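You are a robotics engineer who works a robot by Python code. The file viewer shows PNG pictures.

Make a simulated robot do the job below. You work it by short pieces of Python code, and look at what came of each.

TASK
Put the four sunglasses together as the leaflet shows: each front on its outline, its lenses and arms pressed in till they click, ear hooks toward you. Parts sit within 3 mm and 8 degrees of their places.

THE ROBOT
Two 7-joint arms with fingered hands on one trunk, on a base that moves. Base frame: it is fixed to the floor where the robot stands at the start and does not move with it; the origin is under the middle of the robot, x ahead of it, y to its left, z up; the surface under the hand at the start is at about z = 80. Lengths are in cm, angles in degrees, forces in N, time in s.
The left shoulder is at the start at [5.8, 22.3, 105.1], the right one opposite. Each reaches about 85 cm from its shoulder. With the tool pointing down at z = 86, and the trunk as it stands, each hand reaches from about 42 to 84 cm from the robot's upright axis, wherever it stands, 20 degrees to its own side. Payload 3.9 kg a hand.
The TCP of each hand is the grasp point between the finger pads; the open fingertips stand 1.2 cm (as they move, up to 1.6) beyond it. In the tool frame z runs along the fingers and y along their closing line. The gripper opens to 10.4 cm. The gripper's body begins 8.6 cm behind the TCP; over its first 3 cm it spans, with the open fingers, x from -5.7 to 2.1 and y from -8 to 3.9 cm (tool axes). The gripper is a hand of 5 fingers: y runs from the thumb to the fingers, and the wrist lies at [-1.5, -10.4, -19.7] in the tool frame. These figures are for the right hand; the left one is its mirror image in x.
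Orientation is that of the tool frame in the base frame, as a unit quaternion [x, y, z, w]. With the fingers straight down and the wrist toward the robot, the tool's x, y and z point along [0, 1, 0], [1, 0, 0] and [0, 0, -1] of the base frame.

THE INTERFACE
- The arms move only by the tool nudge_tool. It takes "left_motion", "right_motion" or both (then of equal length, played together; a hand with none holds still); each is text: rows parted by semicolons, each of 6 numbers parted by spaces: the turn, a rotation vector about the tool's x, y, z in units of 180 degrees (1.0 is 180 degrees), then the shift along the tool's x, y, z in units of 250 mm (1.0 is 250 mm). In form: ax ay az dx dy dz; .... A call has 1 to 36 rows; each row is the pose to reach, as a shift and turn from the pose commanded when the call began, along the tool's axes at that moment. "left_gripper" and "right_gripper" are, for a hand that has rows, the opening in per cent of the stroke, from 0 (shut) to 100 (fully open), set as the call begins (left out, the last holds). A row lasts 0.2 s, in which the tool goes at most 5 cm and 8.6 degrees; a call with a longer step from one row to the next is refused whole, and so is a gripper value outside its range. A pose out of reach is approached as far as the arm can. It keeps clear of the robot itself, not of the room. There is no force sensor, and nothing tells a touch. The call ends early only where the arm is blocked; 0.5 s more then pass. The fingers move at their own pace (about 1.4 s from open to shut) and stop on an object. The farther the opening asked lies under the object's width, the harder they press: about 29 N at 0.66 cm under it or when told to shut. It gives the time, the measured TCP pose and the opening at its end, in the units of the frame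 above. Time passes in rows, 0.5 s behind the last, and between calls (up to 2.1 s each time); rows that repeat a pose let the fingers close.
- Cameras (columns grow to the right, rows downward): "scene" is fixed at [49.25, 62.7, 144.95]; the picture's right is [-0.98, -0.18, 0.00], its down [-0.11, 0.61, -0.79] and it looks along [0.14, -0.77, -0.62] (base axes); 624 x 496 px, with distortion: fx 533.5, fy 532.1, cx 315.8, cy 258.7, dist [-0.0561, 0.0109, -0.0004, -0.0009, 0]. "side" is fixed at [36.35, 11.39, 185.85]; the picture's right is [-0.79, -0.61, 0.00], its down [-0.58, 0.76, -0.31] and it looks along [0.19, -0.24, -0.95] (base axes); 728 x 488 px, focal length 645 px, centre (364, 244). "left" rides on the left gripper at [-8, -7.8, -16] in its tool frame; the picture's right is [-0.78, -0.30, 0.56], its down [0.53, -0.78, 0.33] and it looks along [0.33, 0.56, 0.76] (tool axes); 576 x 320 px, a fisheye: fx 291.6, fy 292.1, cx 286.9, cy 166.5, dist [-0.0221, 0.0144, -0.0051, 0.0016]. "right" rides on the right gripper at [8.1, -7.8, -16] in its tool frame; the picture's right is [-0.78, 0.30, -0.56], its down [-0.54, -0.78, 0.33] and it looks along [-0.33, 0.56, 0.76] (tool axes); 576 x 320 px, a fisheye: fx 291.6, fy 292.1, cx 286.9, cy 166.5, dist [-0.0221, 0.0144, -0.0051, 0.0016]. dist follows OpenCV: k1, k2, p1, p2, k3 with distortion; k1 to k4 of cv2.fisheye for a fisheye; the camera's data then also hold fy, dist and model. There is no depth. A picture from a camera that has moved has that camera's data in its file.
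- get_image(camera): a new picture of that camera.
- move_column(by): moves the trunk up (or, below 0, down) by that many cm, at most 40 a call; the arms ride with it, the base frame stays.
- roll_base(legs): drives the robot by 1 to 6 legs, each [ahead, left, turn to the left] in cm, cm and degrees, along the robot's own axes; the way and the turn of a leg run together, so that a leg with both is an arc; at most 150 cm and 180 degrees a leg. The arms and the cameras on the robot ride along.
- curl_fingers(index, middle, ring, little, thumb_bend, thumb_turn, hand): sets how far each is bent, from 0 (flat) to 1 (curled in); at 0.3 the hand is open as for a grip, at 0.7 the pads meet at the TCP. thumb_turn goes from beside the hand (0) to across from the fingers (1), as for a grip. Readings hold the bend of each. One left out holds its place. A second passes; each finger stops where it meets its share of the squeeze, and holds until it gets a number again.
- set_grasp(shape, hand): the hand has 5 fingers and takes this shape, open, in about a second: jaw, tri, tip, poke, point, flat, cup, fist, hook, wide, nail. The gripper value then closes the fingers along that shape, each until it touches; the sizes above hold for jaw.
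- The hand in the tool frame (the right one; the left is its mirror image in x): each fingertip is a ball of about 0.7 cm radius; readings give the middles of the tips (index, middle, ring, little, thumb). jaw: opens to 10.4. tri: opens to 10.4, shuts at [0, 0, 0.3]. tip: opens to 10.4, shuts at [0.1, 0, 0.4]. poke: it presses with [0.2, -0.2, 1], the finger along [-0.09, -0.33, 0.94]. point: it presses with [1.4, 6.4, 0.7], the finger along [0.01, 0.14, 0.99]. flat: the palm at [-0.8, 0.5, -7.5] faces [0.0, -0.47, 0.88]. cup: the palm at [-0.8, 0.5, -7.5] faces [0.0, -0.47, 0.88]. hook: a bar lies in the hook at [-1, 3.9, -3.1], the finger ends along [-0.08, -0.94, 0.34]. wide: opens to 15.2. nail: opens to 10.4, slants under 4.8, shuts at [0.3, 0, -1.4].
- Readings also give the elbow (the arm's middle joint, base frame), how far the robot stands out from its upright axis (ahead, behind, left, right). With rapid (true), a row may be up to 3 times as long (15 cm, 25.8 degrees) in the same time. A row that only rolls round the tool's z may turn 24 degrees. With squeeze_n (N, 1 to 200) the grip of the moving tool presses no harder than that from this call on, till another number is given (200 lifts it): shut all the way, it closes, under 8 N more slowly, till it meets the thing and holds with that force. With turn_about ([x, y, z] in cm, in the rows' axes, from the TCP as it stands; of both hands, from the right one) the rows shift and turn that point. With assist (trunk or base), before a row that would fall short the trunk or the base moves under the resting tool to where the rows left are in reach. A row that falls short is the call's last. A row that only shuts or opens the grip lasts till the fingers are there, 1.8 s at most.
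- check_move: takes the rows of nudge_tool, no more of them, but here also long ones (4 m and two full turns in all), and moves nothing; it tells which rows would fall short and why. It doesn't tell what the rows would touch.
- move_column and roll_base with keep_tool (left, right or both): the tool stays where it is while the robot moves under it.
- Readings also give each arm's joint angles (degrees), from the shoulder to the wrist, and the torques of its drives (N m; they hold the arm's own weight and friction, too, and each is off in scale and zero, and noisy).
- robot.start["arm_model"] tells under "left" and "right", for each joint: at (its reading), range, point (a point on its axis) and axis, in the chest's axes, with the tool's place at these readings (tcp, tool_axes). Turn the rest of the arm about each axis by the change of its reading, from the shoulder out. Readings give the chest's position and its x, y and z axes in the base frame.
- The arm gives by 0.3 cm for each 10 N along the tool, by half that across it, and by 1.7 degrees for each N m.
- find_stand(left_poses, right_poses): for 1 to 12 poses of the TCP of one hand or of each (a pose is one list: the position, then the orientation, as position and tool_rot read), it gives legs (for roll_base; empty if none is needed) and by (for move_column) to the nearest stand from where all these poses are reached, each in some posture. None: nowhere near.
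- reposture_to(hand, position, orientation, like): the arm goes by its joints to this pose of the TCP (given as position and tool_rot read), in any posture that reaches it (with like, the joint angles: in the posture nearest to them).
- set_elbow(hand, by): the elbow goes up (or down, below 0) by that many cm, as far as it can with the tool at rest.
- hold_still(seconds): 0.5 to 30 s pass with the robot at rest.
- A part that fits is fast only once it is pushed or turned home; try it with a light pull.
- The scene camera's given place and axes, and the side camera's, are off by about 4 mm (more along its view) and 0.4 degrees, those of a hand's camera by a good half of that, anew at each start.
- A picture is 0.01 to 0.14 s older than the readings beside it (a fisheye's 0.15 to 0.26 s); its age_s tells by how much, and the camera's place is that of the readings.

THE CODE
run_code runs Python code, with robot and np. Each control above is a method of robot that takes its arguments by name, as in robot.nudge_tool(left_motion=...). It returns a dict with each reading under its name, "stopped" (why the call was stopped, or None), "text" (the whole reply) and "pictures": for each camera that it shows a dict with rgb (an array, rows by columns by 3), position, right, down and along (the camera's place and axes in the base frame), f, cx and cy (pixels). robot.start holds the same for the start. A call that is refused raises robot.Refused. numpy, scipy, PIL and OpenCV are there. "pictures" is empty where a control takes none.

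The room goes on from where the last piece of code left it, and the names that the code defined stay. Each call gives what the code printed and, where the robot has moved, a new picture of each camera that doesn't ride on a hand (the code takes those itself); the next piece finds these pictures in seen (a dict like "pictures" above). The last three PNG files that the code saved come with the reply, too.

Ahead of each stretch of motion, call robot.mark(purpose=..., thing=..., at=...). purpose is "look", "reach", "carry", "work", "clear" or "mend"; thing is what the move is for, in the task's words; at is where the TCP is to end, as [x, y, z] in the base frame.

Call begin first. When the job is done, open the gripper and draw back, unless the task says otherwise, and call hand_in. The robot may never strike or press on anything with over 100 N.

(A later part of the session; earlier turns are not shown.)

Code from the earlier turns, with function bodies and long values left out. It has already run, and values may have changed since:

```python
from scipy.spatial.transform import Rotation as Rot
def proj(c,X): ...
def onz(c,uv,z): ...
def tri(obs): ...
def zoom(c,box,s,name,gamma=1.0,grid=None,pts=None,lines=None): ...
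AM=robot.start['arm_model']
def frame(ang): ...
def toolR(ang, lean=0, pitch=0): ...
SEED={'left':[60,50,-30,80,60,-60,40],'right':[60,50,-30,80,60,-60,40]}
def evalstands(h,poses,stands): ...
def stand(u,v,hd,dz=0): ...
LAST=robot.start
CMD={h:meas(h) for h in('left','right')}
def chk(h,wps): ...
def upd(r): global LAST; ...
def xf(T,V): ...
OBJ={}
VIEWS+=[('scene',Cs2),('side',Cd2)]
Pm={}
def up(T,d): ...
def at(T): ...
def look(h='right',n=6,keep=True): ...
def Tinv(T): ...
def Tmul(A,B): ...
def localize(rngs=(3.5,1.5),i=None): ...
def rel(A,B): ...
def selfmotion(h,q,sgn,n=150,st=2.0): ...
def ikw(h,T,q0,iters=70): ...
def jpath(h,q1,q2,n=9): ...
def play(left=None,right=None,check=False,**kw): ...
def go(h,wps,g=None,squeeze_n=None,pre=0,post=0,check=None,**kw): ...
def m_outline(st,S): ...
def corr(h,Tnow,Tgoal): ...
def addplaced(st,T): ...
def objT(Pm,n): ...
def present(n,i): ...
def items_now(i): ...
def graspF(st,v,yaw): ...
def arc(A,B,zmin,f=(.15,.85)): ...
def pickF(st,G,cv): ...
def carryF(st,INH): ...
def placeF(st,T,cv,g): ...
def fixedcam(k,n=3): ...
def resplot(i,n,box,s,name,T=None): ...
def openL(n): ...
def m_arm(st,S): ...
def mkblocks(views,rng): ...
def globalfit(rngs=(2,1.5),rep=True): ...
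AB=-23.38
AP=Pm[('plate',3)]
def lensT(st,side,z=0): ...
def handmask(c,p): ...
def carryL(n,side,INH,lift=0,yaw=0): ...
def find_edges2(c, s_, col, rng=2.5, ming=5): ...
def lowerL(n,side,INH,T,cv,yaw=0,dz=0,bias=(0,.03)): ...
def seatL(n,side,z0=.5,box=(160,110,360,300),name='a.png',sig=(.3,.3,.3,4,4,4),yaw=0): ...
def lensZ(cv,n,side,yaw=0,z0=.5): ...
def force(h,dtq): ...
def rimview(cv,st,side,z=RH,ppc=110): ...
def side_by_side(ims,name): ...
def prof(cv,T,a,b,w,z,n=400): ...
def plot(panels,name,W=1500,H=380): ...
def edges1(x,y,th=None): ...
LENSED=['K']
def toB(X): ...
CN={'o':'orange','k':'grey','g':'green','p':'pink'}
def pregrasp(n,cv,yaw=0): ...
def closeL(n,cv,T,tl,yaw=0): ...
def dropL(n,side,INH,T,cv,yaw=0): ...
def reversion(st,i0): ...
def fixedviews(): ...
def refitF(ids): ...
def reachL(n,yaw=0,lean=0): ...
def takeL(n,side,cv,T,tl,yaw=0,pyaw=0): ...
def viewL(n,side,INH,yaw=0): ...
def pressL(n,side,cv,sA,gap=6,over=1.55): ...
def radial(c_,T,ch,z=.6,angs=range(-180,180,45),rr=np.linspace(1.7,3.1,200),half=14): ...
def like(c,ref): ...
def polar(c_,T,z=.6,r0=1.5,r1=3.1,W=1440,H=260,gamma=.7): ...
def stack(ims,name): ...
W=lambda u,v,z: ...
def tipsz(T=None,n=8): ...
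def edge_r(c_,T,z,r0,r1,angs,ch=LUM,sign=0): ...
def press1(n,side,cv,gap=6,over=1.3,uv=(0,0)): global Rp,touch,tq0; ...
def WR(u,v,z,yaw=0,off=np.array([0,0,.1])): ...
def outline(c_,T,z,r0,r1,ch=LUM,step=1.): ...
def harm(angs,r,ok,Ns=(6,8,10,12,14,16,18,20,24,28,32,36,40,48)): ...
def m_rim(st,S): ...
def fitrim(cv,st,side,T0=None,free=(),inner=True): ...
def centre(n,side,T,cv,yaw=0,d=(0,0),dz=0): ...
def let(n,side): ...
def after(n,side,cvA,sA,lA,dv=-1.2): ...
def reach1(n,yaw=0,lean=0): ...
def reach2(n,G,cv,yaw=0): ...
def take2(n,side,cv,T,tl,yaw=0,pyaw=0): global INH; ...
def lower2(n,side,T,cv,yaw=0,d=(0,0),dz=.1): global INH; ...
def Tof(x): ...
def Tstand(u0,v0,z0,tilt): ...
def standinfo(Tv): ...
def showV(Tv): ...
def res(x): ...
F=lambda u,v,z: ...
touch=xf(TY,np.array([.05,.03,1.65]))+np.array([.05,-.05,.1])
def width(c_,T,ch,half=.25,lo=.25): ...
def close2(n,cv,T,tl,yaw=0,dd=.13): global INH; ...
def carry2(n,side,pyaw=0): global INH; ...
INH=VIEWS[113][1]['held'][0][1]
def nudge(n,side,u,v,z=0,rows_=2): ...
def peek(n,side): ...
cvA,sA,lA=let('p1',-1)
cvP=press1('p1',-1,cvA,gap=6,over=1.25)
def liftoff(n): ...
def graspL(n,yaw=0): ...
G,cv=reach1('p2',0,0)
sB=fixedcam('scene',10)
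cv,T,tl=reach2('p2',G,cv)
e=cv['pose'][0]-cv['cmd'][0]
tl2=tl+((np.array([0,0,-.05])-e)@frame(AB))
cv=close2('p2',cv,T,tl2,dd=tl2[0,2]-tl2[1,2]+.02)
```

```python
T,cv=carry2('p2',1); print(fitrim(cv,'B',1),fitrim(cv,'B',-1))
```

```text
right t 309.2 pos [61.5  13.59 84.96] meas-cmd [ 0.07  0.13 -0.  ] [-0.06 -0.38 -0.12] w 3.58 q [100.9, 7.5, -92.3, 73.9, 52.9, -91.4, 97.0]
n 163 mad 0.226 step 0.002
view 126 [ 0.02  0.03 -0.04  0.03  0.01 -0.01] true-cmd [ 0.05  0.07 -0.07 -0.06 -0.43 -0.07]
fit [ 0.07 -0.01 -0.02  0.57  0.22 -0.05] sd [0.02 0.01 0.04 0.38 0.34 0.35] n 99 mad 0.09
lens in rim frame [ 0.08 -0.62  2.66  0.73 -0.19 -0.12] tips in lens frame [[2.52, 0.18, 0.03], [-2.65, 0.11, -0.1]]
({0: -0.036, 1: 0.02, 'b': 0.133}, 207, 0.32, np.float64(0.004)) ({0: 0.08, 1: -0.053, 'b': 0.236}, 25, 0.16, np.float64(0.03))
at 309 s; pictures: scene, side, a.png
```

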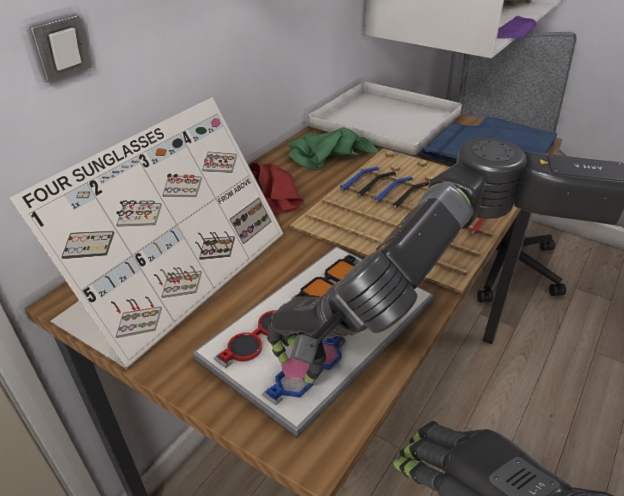

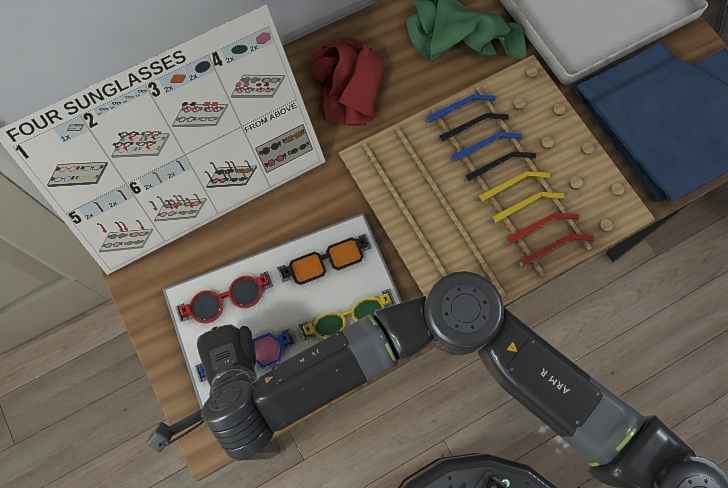

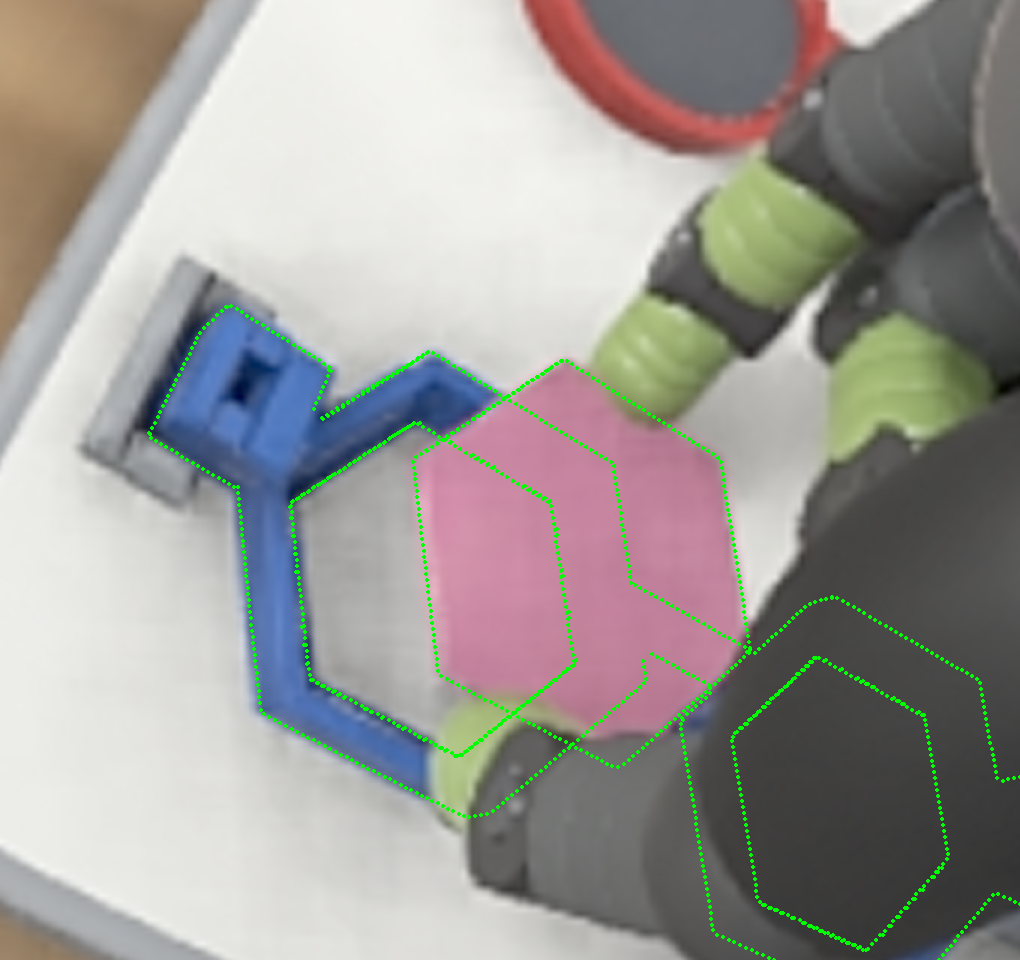

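```python
def lower3(n,side,T,cv,d=(0,0),z=1.5,e=(-.01,-.03,-.08)):
    st=OBJ[n]['st']; Tg=(xf(lensT(st,side),np.array([d[0],d[1],z])),lensT(st,side)[1])
    Hg=Tmul(Tg,Tinv(INH)); G=(Hg[0]-np.array(e),corr('right',T,Tg)[1])
    go('right',[G],vmax=.6,acc=.3,post=5)
    return peek(n,side)
T,cv=lower3('p2',1,T,cv,d=(-.03,.02))
```

```text
right t 311.3 pos [61.74 14.17 83.7 ] meas-cmd [ 0.02 -0.   -0.11] [-0.28 -0.29 -0.15] w 3.58 q [99.8, 5.5, -92.8, 70.9, 52.3, -90.8, 96.3]
n 161 mad 0.225 step 0.001
view 127 [-0.03 -0.03 -0.04  0.01  0.   -0.02] true-cmd [-0.05 -0.08 -0.22 -0.29 -0.28 -0.13]
lens in rim frame [-0.04 -0.04  1.36 -0.27  0.01 -0.06] ({0: -0.027, 1: -0.009, 'b': 0.495}, 110, 0.26, np.float64(0.005)) ({0: -0.036, 1: -0.03, 'b': -0.335}, 52, 0.21, np.float64(0.019))
at 311 s; pictures: scene, side, a.png
```

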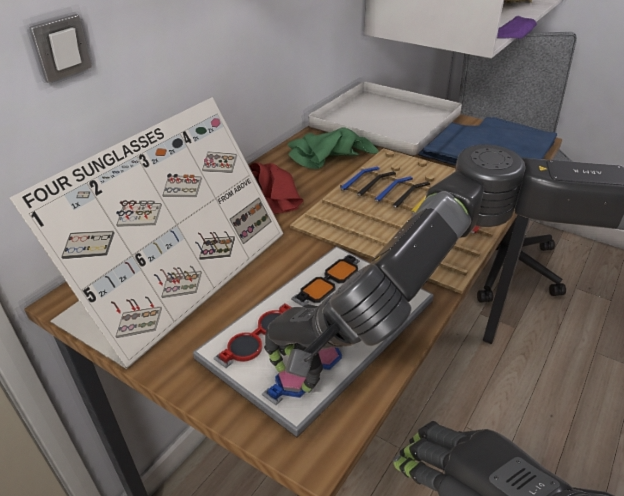

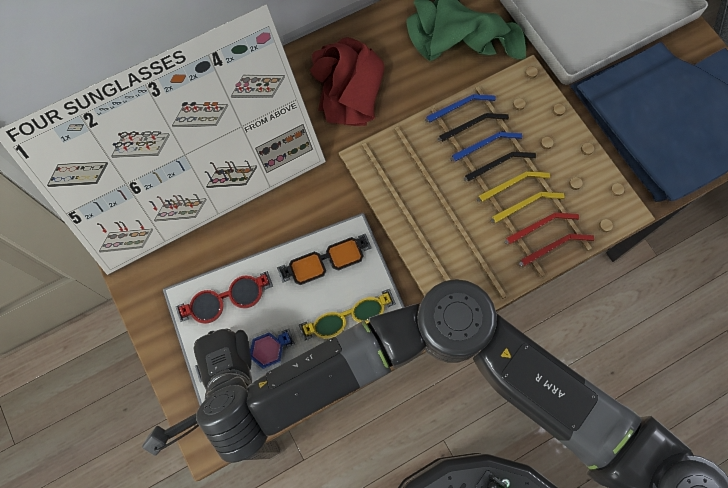

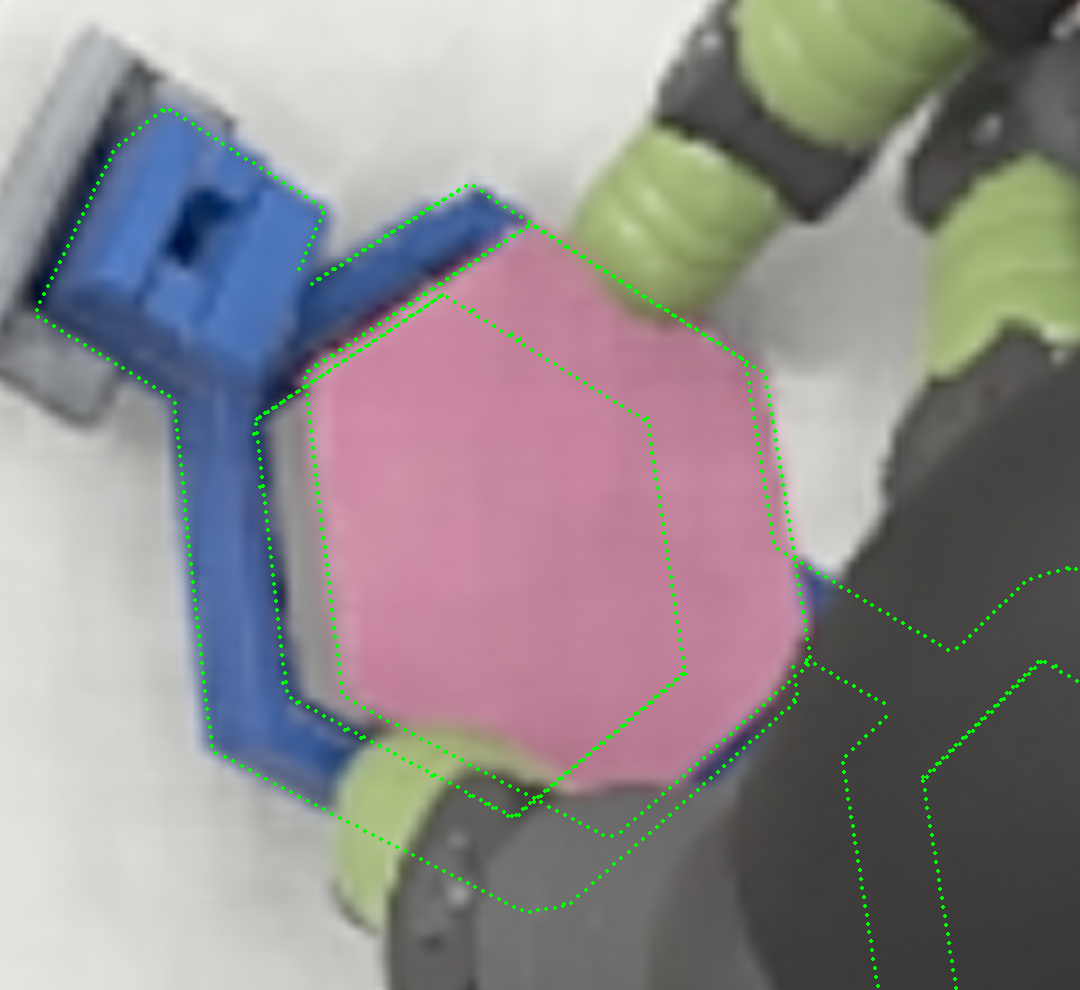

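```python
cvA,sA,lA=let('p2',1)
p=proj(lA,lensT('B',1)[0]); zoom(lA,(p[0]-35,p[1]-40,p[0]+50,p[1]+30),11,'c.png',.7)
```

```text
right t 313.1 pos [61.75 14.16 83.7 ] meas-cmd [ 0.03 -0.01 -0.11] [-0.28 -0.29 -0.15] w 5.15 q [99.8, 5.6, -92.8, 70.9, 52.3, -90.8, 96.3]
n 190 mad 0.206 step 0.003
view 128 [-0.03  0.01 -0.02  0.01  0.   -0.05] true-cmd [-0.05 -0.05 -0.2  -0.3  -0.29 -0.17]
at 313 s; pictures: scene, side, b.png, c.png
```

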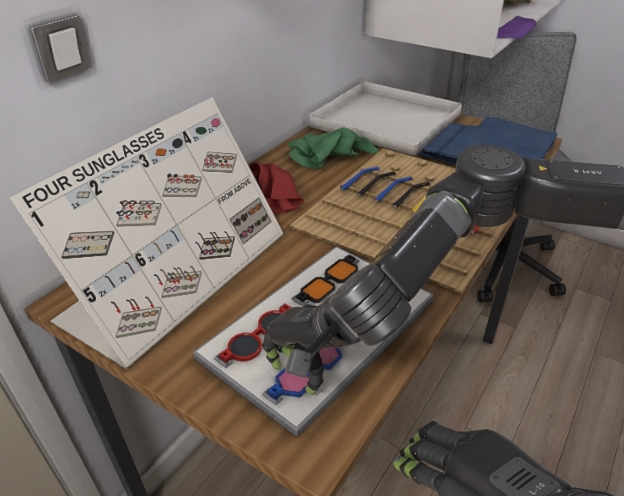

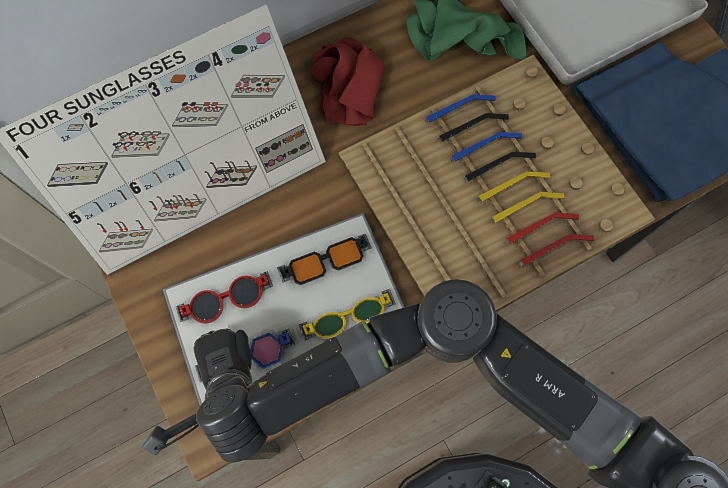

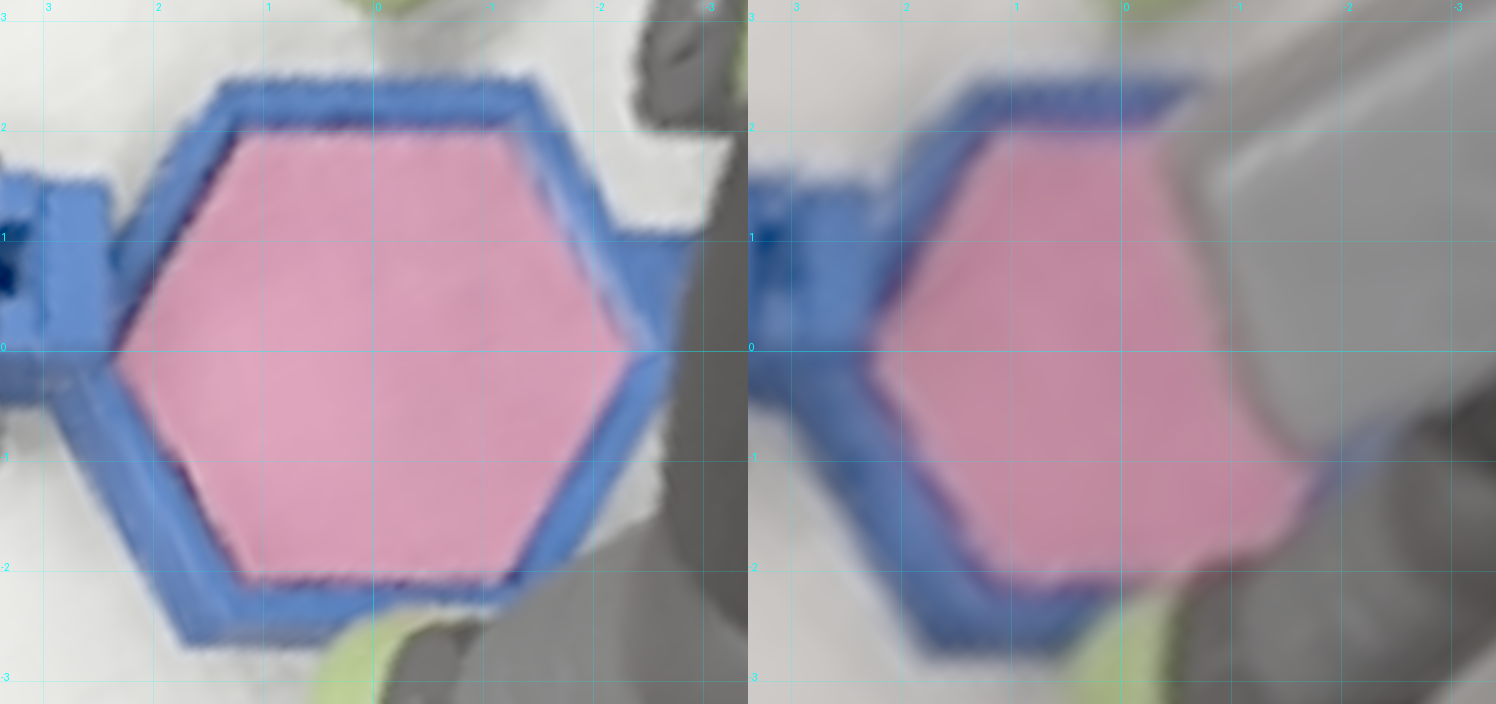

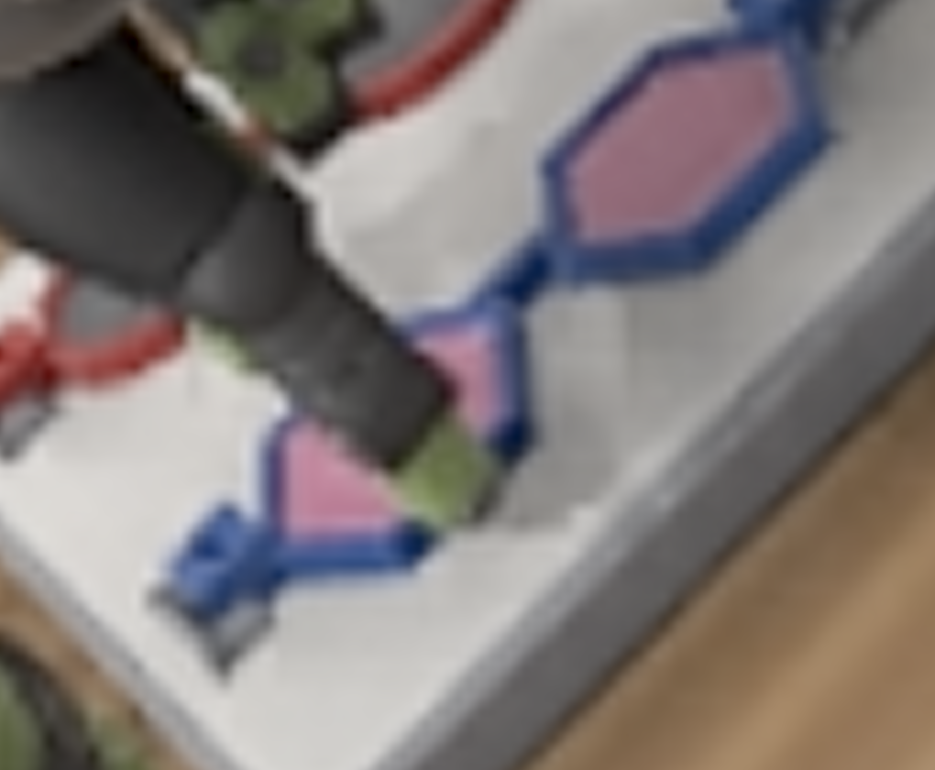

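```python
cvP=press1('p2',1,cvA,gap=6,over=1.35); print('tcp z',cvP['pose'][0][2]-lensT('B',1)[0][2])
side_by_side([rimview(cvA,'B',1),rimview(cvP,'B',1)],'b.png')
```

```text
right t 316.8 pos [61.54 14.13 83.49] meas-cmd [-0.1   0.06  1.22] [ 0.11 -0.73 -0.24] w 0.68 q [99.7, 5.7, -93.8, 71.0, 52.5, -89.7, 97.1]
force [-2.9 -1.3 21.5]
n 201 mad 0.273 step 0.003
view 129 [ 0.08 -0.07  0.02 -0.01  0.   -0.  ] true-cmd [-0.11  0.    1.12  0.09 -0.74 -0.2 ]
tips [[0.96, 0.19, 1.21], [-0.6, -0.92, 6.16], [-0.96, -2.56, 7.03], [-1.13, -3.64, 7.66], [-1.03, -0.02, 1.21]] read [1.19 1.19]
tcp z 1.5193594126323973
at 317 s; pictures: scene, side, b.png
```

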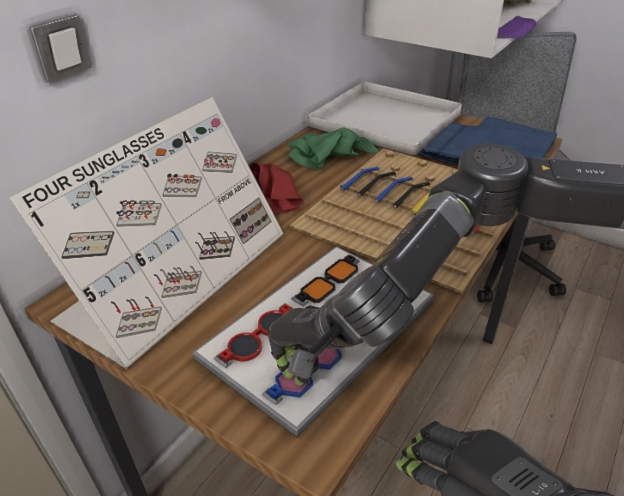

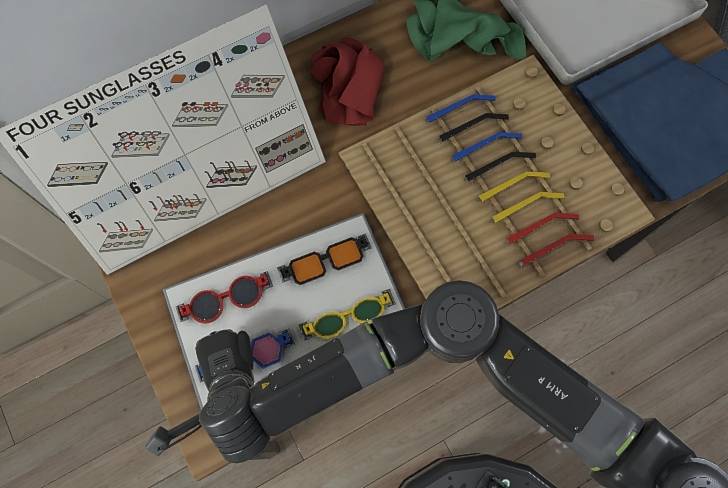

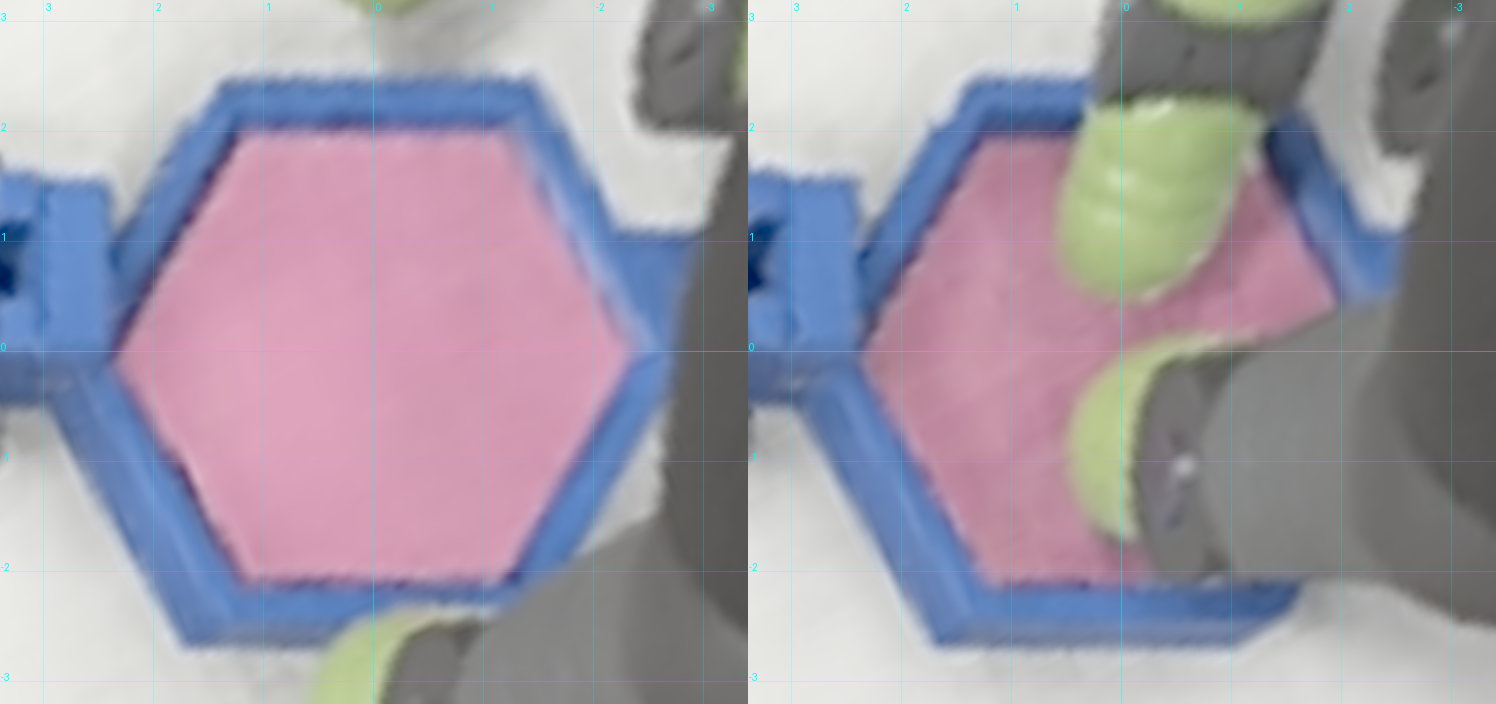

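```python
ARMS=['a%d'%i for i in range(8)]
def armP(n,d=4.5):
    T=objT(Pm,n); return xf(T,np.array([0,-d,-.2]))
def sockP(st,side): return xf(objT(Pm,'F'+st),np.array([.6,side*6.7,.94]))
def Rposes(al,d=4.5):
    return [(armP(n,d),toolR(AB,-al)) for n in('a0','a3','a7')]+[(sockP(st,sd_)+[0,0,d+.5],toolR(AP,90-al)) for st,sd_ in(('K',-1),('R',1),('Y',-1),('B',1))]
print([np.round(p[0],1).tolist() for p in Rposes(30)])
import itertools,time
t0=time.time()
for al in(20,30,40):
    ST=[stand(u,v,hd,dz) for u in(-15,-7,0,7) for v in(-10,0,10,20,30,40) for hd in(-60,-40,-20,0,20) for dz in(-10,0,10,20)]
    keys=list(itertools.product((-15,-7,0,7),(-10,0,10,20,30,40),(-60,-40,-20,0,20),(-10,0,10,20)))
    sc,Q=evalstands('right',Rposes(al),ST); m=sc.min(1); o=np.argsort(-m)[:6]
    print('alpha',al,round(time.time()-t0))
    for i in o: print(keys[i],np.round(sc[i],1).tolist())
```

```text
[[60.0, -45.4, 82.0], [47.9, -40.2, 82.0], [31.8, -33.2, 82.0], [57.0, -15.3, 87.8], [72.8, 11.3, 87.8], [48.0, -10.1, 87.8], [63.8, 16.6, 87.8]]
alpha 20 3
(7, 30, 0, -10) [47.1, 28.7, 1.5, -0.5, -0.5, 1.9, -0.2]
(7, 30, 0, 0) [30.5, 28.2, 13.7, 0.0, -0.6, 0.0, -0.2]
(0, 30, 0, 10) [-0.4, 18.1, 30.6, -0.8, -0.8, 0.0, -1.2]
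(7, 30, 0, 10) [49.1, 23.6, 30.1, 0.0, -1.3, -0.4, -0.5]
(0, 30, 0, 0) [25.7, 41.2, 9.7, -0.2, -1.6, 0.0, -0.5]
(7, 20, 20, 10) [37.7, 24.8, 3.8, -1.2, -1.7, 0.0, -0.9]
alpha 30 6
(7, 30, 0, 10) [34.9, 17.5, 35.2, 0.0, 0.0, 0.9, 0.0]
(7, 30, 0, -10) [36.2, 29.8, 2.5, 0.0, 0.0, 0.0, 0.0]
(7, 30, 0, 0) [14.8, 28.1, 19.0, 0.0, 0.0, 1.8, 0.0]
(7, 20, 20, 10) [42.6, 36.8, 0.0, 0.0, -0.2, 1.9, 0.0]
(0, 30, 0, -10) [-0.5, 41.9, 12.7, -0.2, -0.3, 0.0, 0.0]
(0, 30, 0, 0) [-0.7, 31.0, 20.4, 0.0, 0.0, 0.0, 0.0]
alpha 40 9
(7, 30, 0, 10) [-0.2, 14.7, 37.8, 0.0, 5.4, 0.8, 4.8]
(7, 30, 0, -10) [31.8, 30.6, 9.6, -0.3, 2.9, 0.0, 2.4]
(7, 30, 0, 0) [33.3, 28.1, 24.8, -0.2, 4.9, -0.6, 4.8]
(7, 20, 20, 10) [49.0, 37.1, -0.7, -0.8, 3.5, 1.8, 3.1]
(0, 20, 20, 10) [0.0, 44.5, 22.8, -0.9, 3.5, 0.0, 2.8]
(7, 20, 0, 0) [47.5, 26.0, 17.0, 5.8, -0.4, 10.6, -1.0]
at 317 s; pictures: none, as the robot has not moved
```

```python
def Lp(al,d=8):
    return [(armP(n,d),toolR(AB,-al)) for n in('a0','a3','a7')]+[(sockP(st,sd_)+[0,0,d],toolR(AP,90-al)) for st,sd_ in(('K',-1),('R',1),('Y',-1),('B',1))]
for al in(35,40,45):
    keys=list(itertools.product((-10,-5,0,5),(-20,-15,-10,-5,0,5,10),(-70,-60,-50,-40,-30,-20),(-8,0,8,16)))
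    ST=[stand(*k) for k in keys]
    sc,Q=evalstands('left',Lp(al),ST); m=sc.min(1); o=np.argsort(-m)[:8]
    print('alpha',al)
    for i in o: print(keys[i],np.round(sc[i],1).tolist())
    print(np.round(Q[o[0]]).astype(int))
d_=fixedcam('side',4); s_=fixedcam('scene',4)
for px in[(400,487),(440,460),(480,454),(520,462),(555,487)]: print([np.round(onz(d_,np.array(px,float),z),0).tolist() for z in(15,30)])
print('table leg',[np.round(tri([s_,d_],[np.array([490.,340]),np.array([612.,258])]),0)])
```

```text
alpha 35
(5, -10, -50, 8) [18.5, 12.2, 12.3, 28.9, 18.1, 14.5, 21.8]
(0, -10, -50, 0) [22.8, 13.2, 13.9, 34.4, 11.5, 15.6, 21.3]
(0, -5, -60, 8) [26.3, 11.2, 12.0, 28.4, 20.9, 14.9, 18.4]
(5, -10, -40, -8) [12.9, 13.0, 10.0, 28.4, 17.4, 11.3, 12.8]
(5, -10, -50, 0) [14.4, 13.2, 14.2, 22.2, 15.5, 9.9, 20.2]
(5, -10, -50, -8) [13.1, 12.5, 13.2, 24.7, 19.7, 9.7, 15.8]
(0, -10, -50, -8) [18.0, 12.6, 13.0, 34.5, 9.4, 17.3, 16.7]
(5, -5, -60, 16) [24.9, 8.4, 9.7, 29.8, 17.8, 17.2, 13.2]
[[  81    7  -80   48   24  -97   55]
 [  98    9 -114   81   59 -103   89]
 [ 108   -7 -124  101   84 -103  121]
 [  11  116  -54  115   63   33   89]
 [  -5   67   54   35  109  -97  -25]
 [  11  124  -73  130   72   47   69]
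 [ 137  125 -109   56  128  -92  -25]]
alpha 40
(0, -10, -50, 0) [19.6, 11.2, 11.7, 33.0, 17.7, 13.6, 24.1]
(0, -10, -50, -8) [18.5, 10.6, 11.0, 33.6, 15.2, 16.3, 18.8]
(5, -10, -50, 8) [17.9, 10.4, 10.1, 26.6, 21.2, 11.9, 20.8]
(5, -10, -50, -8) [10.9, 10.5, 11.0, 23.9, 21.6, 8.7, 17.7]
(5, -10, -50, 0) [12.6, 11.2, 11.8, 19.1, 27.7, 8.0, 22.8]
(5, -15, -40, 0) [16.0, 12.5, 10.9, 32.5, 8.0, 16.5, 23.1]
(5, -10, -60, 16) [18.7, 7.9, 9.3, 32.5, 7.7, 20.6, 10.2]
(0, 0, -70, 8) [16.5, 9.2, 9.4, 22.3, 23.5, 7.3, 13.2]
[[  90   -3  -74   23   19  -90   39]
 [ 106    8 -115   72   64 -104   75]
 [ 120   -4 -124   98   91 -103  107]
 [  97  107  -93  111  125  -32   20]
 [  19   78   32   27  106  -97  -23]
 [  30  133  -66  128   50   30  103]
 [ 129  116  -98   56  128  -91  -18]]
alpha 45
(5, -15, -40, -8) [11.9, 10.2, 10.3, 32.0, 18.7, 15.9, 19.1]
(5, -15, -50, -8) [9.8, 9.5, 11.2, 28.9, 11.3, 12.9, 12.2]
(5, -10, -60, 8) [10.3, 8.7, 10.1, 19.4, 25.4, 10.0, 18.8]
(0, -10, -60, 8) [19.8, 8.6, 9.7, 23.2, 19.6, 15.7, 22.5]
(0, -10, -50, -8) [11.6, 8.5, 8.7, 32.7, 22.5, 15.3, 20.9]
(5, -15, -40, 0) [15.3, 10.2, 8.2, 30.8, 17.5, 14.5, 26.0]
(0, -5, -70, 8) [16.3, 8.0, 9.0, 18.6, 14.4, 11.1, 11.9]
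(5, -10, -50, 8) [18.5, 8.4, 7.6, 24.4, 24.8, 9.3, 19.8]
[[ 100   -4  -92   43   38 -103   41]
 [ 121   -2 -120   80   78 -105   74]
 [ 135  -13 -117  104  103 -105  102]
 [  77  102  -59  112  123  -46   28]
 [ -46  100   59   23  145  -95  -27]
 [ 107  118  -81  128  121  -54   31]
 [ 111  104  -80   52  131  -96  -17]]
[[24.0, 12.0, 15.0], [25.0, 12.0, 30.0]]
[[20.0, 1.0, 15.0], [21.0, 2.0, 30.0]]
[[12.0, -7.0, 15.0], [14.0, -5.0, 30.0]]
[[3.0, -11.0, 15.0], [6.0, -9.0, 30.0]]
[[-7.0, -11.0, 15.0], [-3.0, -9.0, 30.0]]
Traceback (most recent call last):
  File "code139", line 13, in <module>
    print('table leg',[np.round(tri([s_,d_],[np.array([490.,340]),np.array([612.,258])]),0)])
                                ~~~^^^^^^^^^^^^^^^^^^^^^^^^^^^^^^^^^^^^^^^^^^^^^^^^^^^^^
TypeError: tri() takes 1 positional argument but 2 were given
at 317 s; pictures: none, as the robot has not moved
```

```python
print('chair seat',[np.round(onz(s_,np.array(p,float),46),0).tolist() for p in[(540,210),(608,200),(570,165)]])
print('chair back top',[np.round(onz(s_,np.array(p,float),z),0).tolist() for p in[(575,33)] for z in(80,90,100)])
print('cabinet corner',[np.round(onz(s_,np.array(p,float),z),0).tolist() for p in[(497,57),(365,37)] for z in(100,105,110,115)])
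print('table right corners',[np.round(onz(s_,np.array(p,float),80),0).tolist() for p in[(560,140),(460,292),(330,496)]])
def pl(P_): return list(map(float,P_[0]))+list(map(float,Rot.from_matrix(P_[1]).as_quat()))
r=robot.find_stand(left_poses=[pl(p) for p in Lp(38)]); print(r['text'])
RP=(np.array([36.,-12,99]),toolR(-25,0,10))
print(chk('right',[up(CMD['right'],3),up(CMD['right'],7),RP]).split('\n')[0])
zoom(s_,(300,0,624,330),3.2,'a.png',.8,grid=20)
```

```text
chair seat [[1.0, -98.0, 46.0], [-24.0, -109.0, 46.0], [-16.0, -133.0, 46.0]]
chair back top [[-20.0, -192.0, 80.0], [-9.0, -152.0, 90.0], [1.0, -113.0, 100.0]]
cabinet corner [[27.0, -85.0, 100.0], [30.0, -68.0, 105.0], [32.0, -52.0, 110.0], [35.0, -35.0, 115.0], [63.0, -96.0, 100.0], [62.0, -78.0, 105.0], [60.0, -61.0, 110.0], [59.0, -43.0, 115.0]]
table right corners [[7.0, -80.0, 80.0], [36.0, -12.0, 80.0], [54.0, 29.0, 80.0]]
legs: [[7.5, -22.5, 0.0], [0.0, 0.0, -60.0]]
by: -10.0
right hand would fall short: row 3 (row 3: joint 4 at its end (1 is at the shoulder); short by 1.9 cm and 1.0 degrees; the last pose is in reach with the trunk moved by -5.0 cm; with assist the robot looks for a place from which the rows are in reach)
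at 317 s; pictures: scene, side, a.png
```

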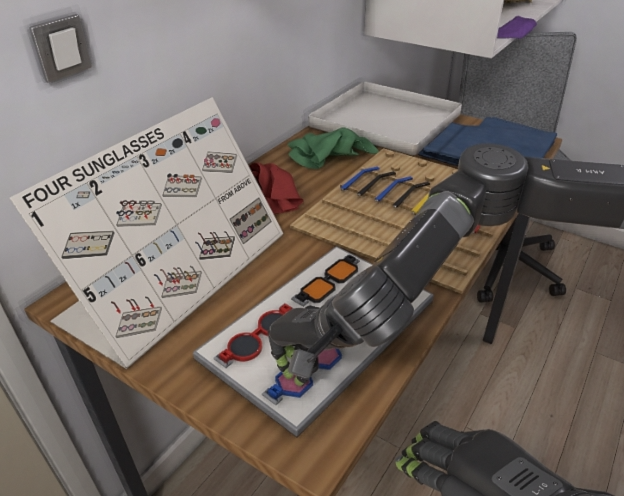

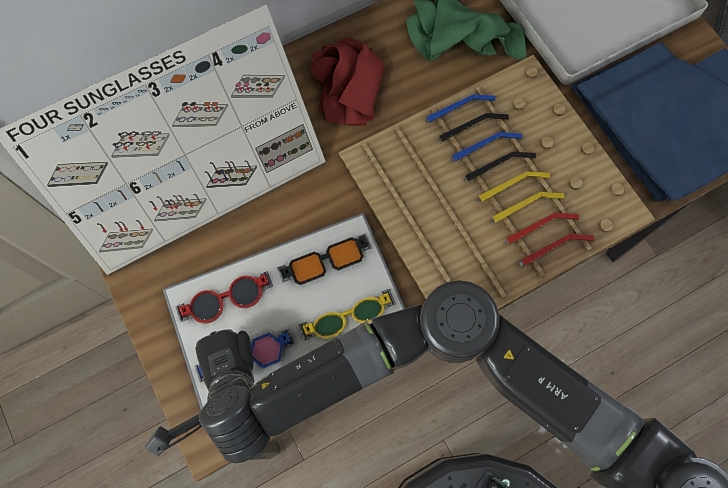

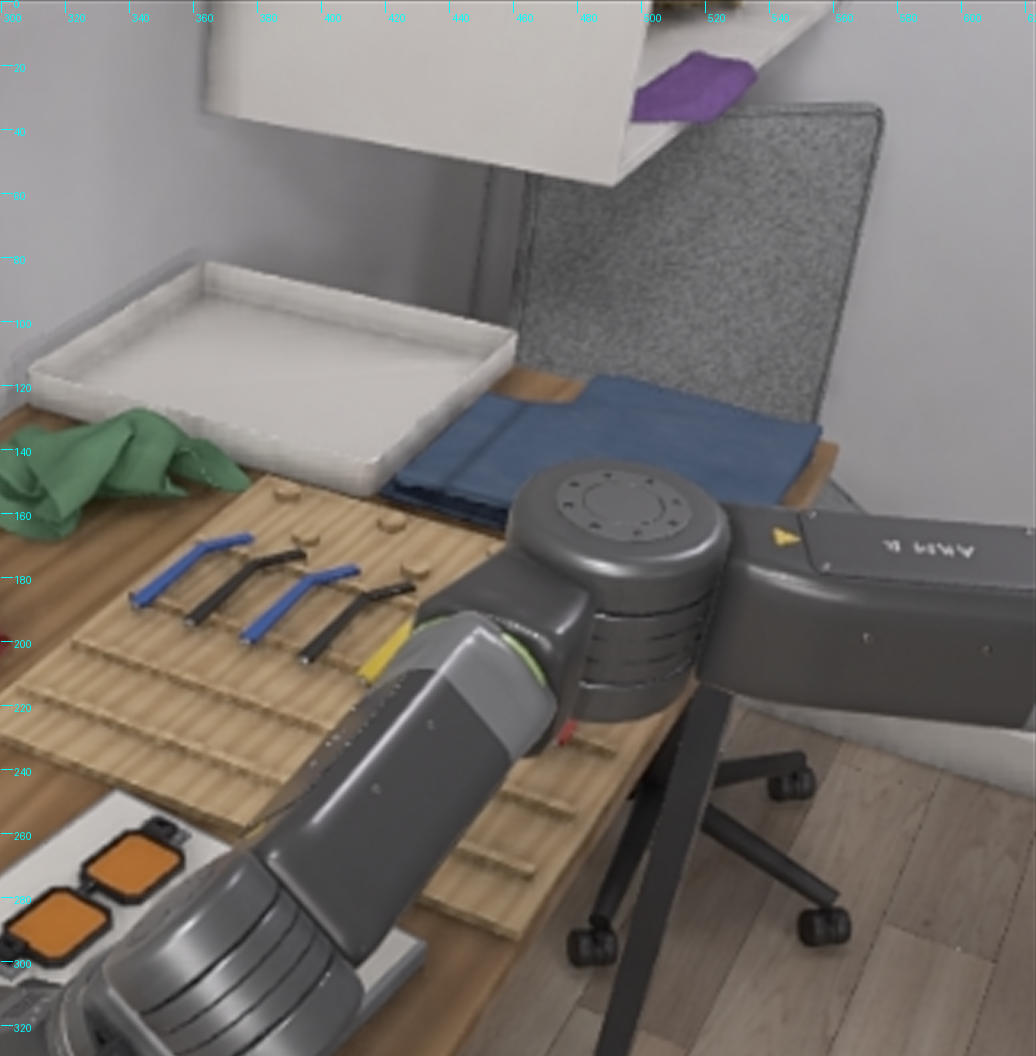

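```python
import inspect
liftoff('p2')
q0=LAST['right_joint angles']
for P_,R_ in [((42,-14,96),toolR(-25,0,10)),((44,-14,96),toolR(-10,0,15)),((42,-18,95),toolR(0,0,15)),((40,-20,95),toolR(10,0,15)),((40,-20,95),toolR(30,0,15)),((40,-20,95),toolR(45,0,15))]:
    T=(np.array(P_,float),R_); q,e,m,pts=ikw('right',T,q0); print(P_,np.round(q),round(e,2),round(m,1))
c=look('right',4); c['lensed']=list(LENSED); cv=localize()
zoom(c,(0,0,576,320),2,'r.png',.8)
```

```text
right t 318.2 pos [61.22 13.57 86.25] meas-cmd [-0.12  0.02  0.03] [ 0.02 -0.12 -0.14] w 0.58 q [102.0, 7.2, -91.6, 73.5, 54.1, -92.9, 95.8]
(42, -14, 96) [118.  69. -89. 138.  61. -98.  88.] 0.0 6.2
(44, -14, 96) [105.  76. -77. 138.  55. -84.  71.] 0.0 6.2
(42, -18, 95) [ 96.  92. -71. 137.  63. -65.  52.] 0.0 6.7
(40, -20, 95) [ 95. 101. -71. 135.  77. -53.  31.] 0.0 9.3
(40, -20, 95) [ 96. 101. -73. 125. 104. -48.  -7.] 0.0 19.2
(40, -20, 95) [ 96.  98. -74. 116. 121. -54. -32.] 0.0 27.8
n 215 mad 0.345 step 0.005
view 130 [ 0.02  0.05 -0.07  0.05  0.02 -0.12] true-cmd [-0.15  0.08 -0.21 -0.01 -0.17 -0.24]
at 318 s; pictures: scene, side, r.png
```

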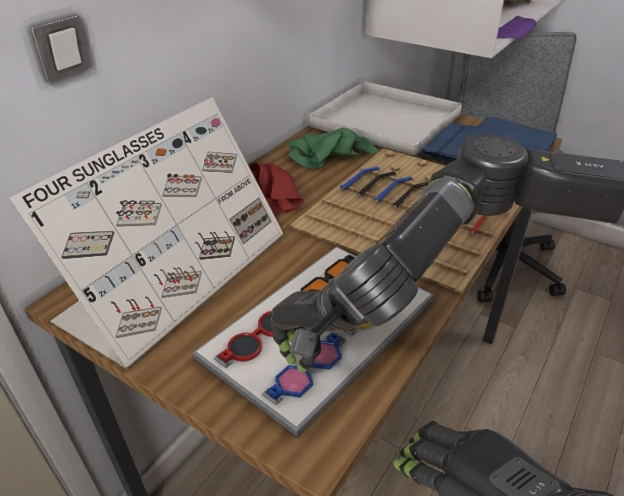

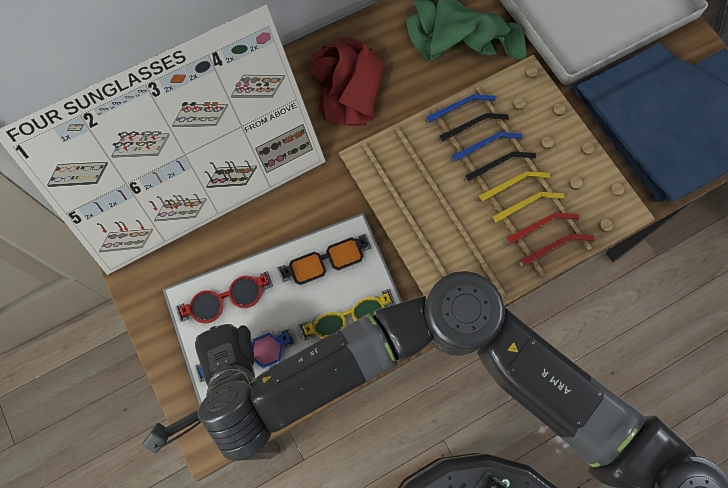

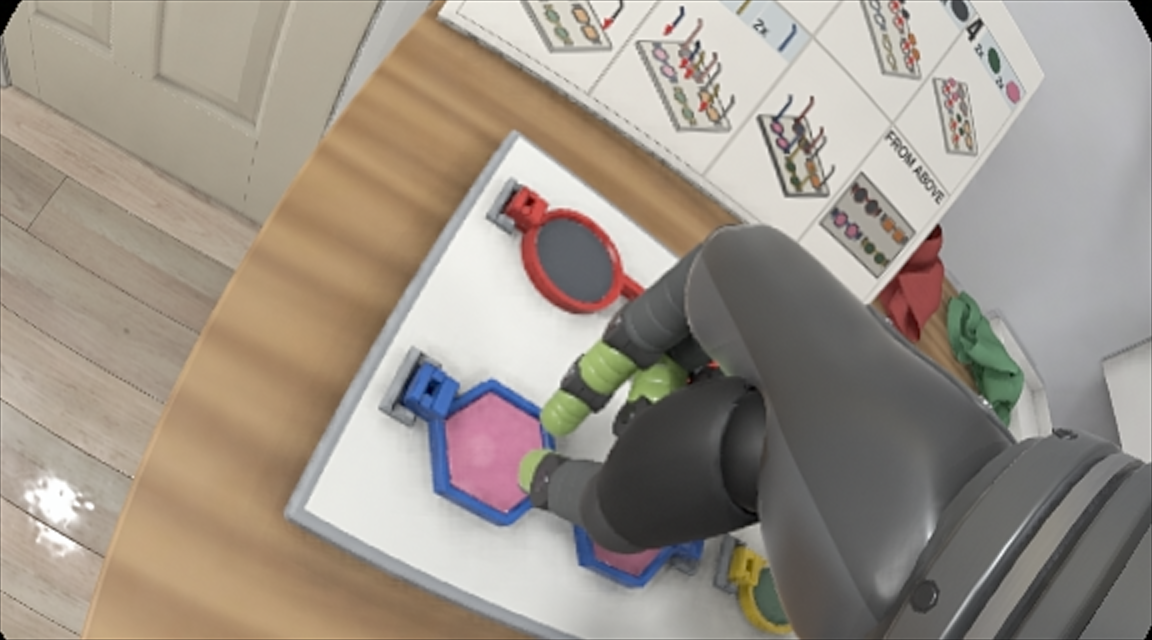

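```python
q0=LAST['right_joint angles']; b=np.array(LAST['robot x, y, heading'][:2])
for P_,R_ in [((40,-20,95),toolR(30,0,15)),((46,-20,95),toolR(10,0,15)),((46,-20,95),toolR(-10,0,15)),((48,-20,95),toolR(-10,0,30)),((48,-20,95),toolR(0,0,45)),((50,-20,95),toolR(-20,0,20)),((50,-22,93),toolR(-15,0,20))]:
    T=(np.array(P_,float),R_); q,e,m,pts=ikw('right',T,q0); print(P_,np.round(q),round(e,2),round(m,1),'elbow',np.round(pts[3]-np.r_[b,0]),'wrist',np.round(pts[5]-np.r_[b,0]))
print(AM['left']['range'])
for s in [stand(0,-10,-50),stand(0,-10,-45),stand(0,-10,-40),stand(0,-5,-45),stand(0,-15,-45),stand(0,-15,-40),stand(0,-20,-40),stand(-4,-10,-50),stand(4,-10,-50),stand(0,-10,-55)]:
    sc,Q=evalstands('left',Lp(39),[s]); print(np.round(s,1),np.round(sc[0],1))
sc,Q=evalstands('left',Lp(39),[stand(0,-10,-50)]); print(np.round(Q[0]))
print(SEED)
```

```text
(40, -20, 95) [ 96. 101. -73. 125. 104. -48.  -7.] 0.0 19.2 elbow [  2. -55. 106.] wrist [ 30. -44. 111.]
(46, -20, 95) [ 95.  90. -72. 125.  73. -54.  31.] 0.0 19.3 elbow [  8. -55. 105.] wrist [ 33. -39. 111.]
(46, -20, 95) [ 98.  84. -73. 131.  55. -73.  60.] 0.0 13.2 elbow [ 11. -54. 105.] wrist [ 33. -34. 111.]
(48, -20, 95) [ 91.  87. -76. 136.  31. -63.  73.] 0.0 8.3 elbow [ 10. -55. 105.] wrist [ 31. -33. 107.]
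(48, -20, 95) [ 83.  96. -81. 137.  -1. -41.  92.] 0.0 7.3 elbow [  5. -55. 106.] wrist [ 29. -37. 102.]
(50, -20, 95) [ 99.  75. -78. 127.  42. -80.  73.] 0.0 16.6 elbow [ 16. -53. 105.] wrist [ 36. -31. 110.]
(50, -22, 93) [ 93.  81. -76. 126.  42. -69.  67.] 0.0 17.8 elbow [ 13. -54. 105.] wrist [ 36. -34. 108.]
[[-66.0, 170.0], [-23.0, 147.0], [-147.0, 147.0], [2.0, 144.0], [-164.0, 164.0], [-115.0, 115.0], [-172.0, 172.0]]
[ -3.9  -9.2 -50.    0. ] [21.  11.6 12.2 33.3 16.9 13.9 23.5]
[ -3.9  -9.2 -45.    0. ] [-1.7 11.3 11.5 35.3 18.  17.  28.4]
[ -3.9  -9.2 -40.    0. ] [-3.7 10.9 10.  37.9 18.9 18.7 20.9]
[ -2.   -4.6 -45.    0. ] [-4.4  9.6  8.4 31.1 26.3 11.7 30.5]
[ -5.9 -13.8 -45.    0. ] [22.3 12.7 13.6 40.9 -2.2 17.  18.2]
[ -5.9 -13.8 -40.    0. ] [ 5.4 12.6 13.2 43.1 -4.5 24.9 13.6]
[ -7.8 -18.4 -40.    0. ] [22.8 13.6 14.8 47.2 -8.1 32.  -2. ]
[ -7.6  -7.6 -50.    0. ] [-1.9 11.3 11.9 41.9 -1.2 17.8 24.2]
[ -0.2 -10.8 -50.    0. ] [14.1 11.6 12.3 19.7 27.4  9.7 22.5]
[ -3.9  -9.2 -55.    0. ] [17.2 11.3 12.6 19.6 19.8  8.8 19.5]
[[  90.   -2.  -74.   26.   20.  -91.   40.]
 [ 106.    9. -114.   73.   64. -103.   76.]
 [ 120.   -4. -124.   99.   90. -103.  108.]
 [  98.  107.  -94.  111.  126.  -32.   19.]
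 [  23.   79.   29.   25.  106.  -98.  -23.]
 [  30.  133.  -66.  128.   51.   31.  102.]
 [ 130.  115.  -99.   55.  129.  -91.  -18.]]
{'left': [60, 50, -30, 80, 60, -60, 40], 'right': [60, 50, -30, 80, 60, -60, 40]}
at 318 s; pictures: none, as the robot has not moved
```

```python
RP=(np.array([46,-20,95.]),toolR(-5,0,15))
robot.mark(purpose='clear',thing='pink lens',at=at(RP))
go('right',arc(CMD['right'],RP,93,f=(.15,.6)),g=100)
upd(robot.set_grasp(shape='tip',hand='left'))
ids=fixedviews(); refitF(ids)
print(LAST['left_fingertips'],LAST['stands out'])
```

```text
right t 322.1 pos [ 45.77 -19.97  95.02] meas-cmd [-0.23  0.03  0.02] [ 0.19 -0.14 -0.21] w 9.11 q [107.6, 85.7, -83.7, 130.1, 58.5, -67.3, 55.3]
fronts {'R': [0.02, -0.04, -0.19], 'K': [-0.06, -0.05, 0.02], 'B': [0.03, -0.03, -0.03], 'Y': [-0.02, -0.05, -0.33]}
[[-0.01, 5.84, 0.18], [0.87, -0.32, -4.34], [2.5, -0.71, -5.04], [3.56, -0.92, -5.51], [0.06, -5.91, 0.21]] [54.6, 42.5, 61.4, 61.6]
at 327 s; pictures: scene, side
```

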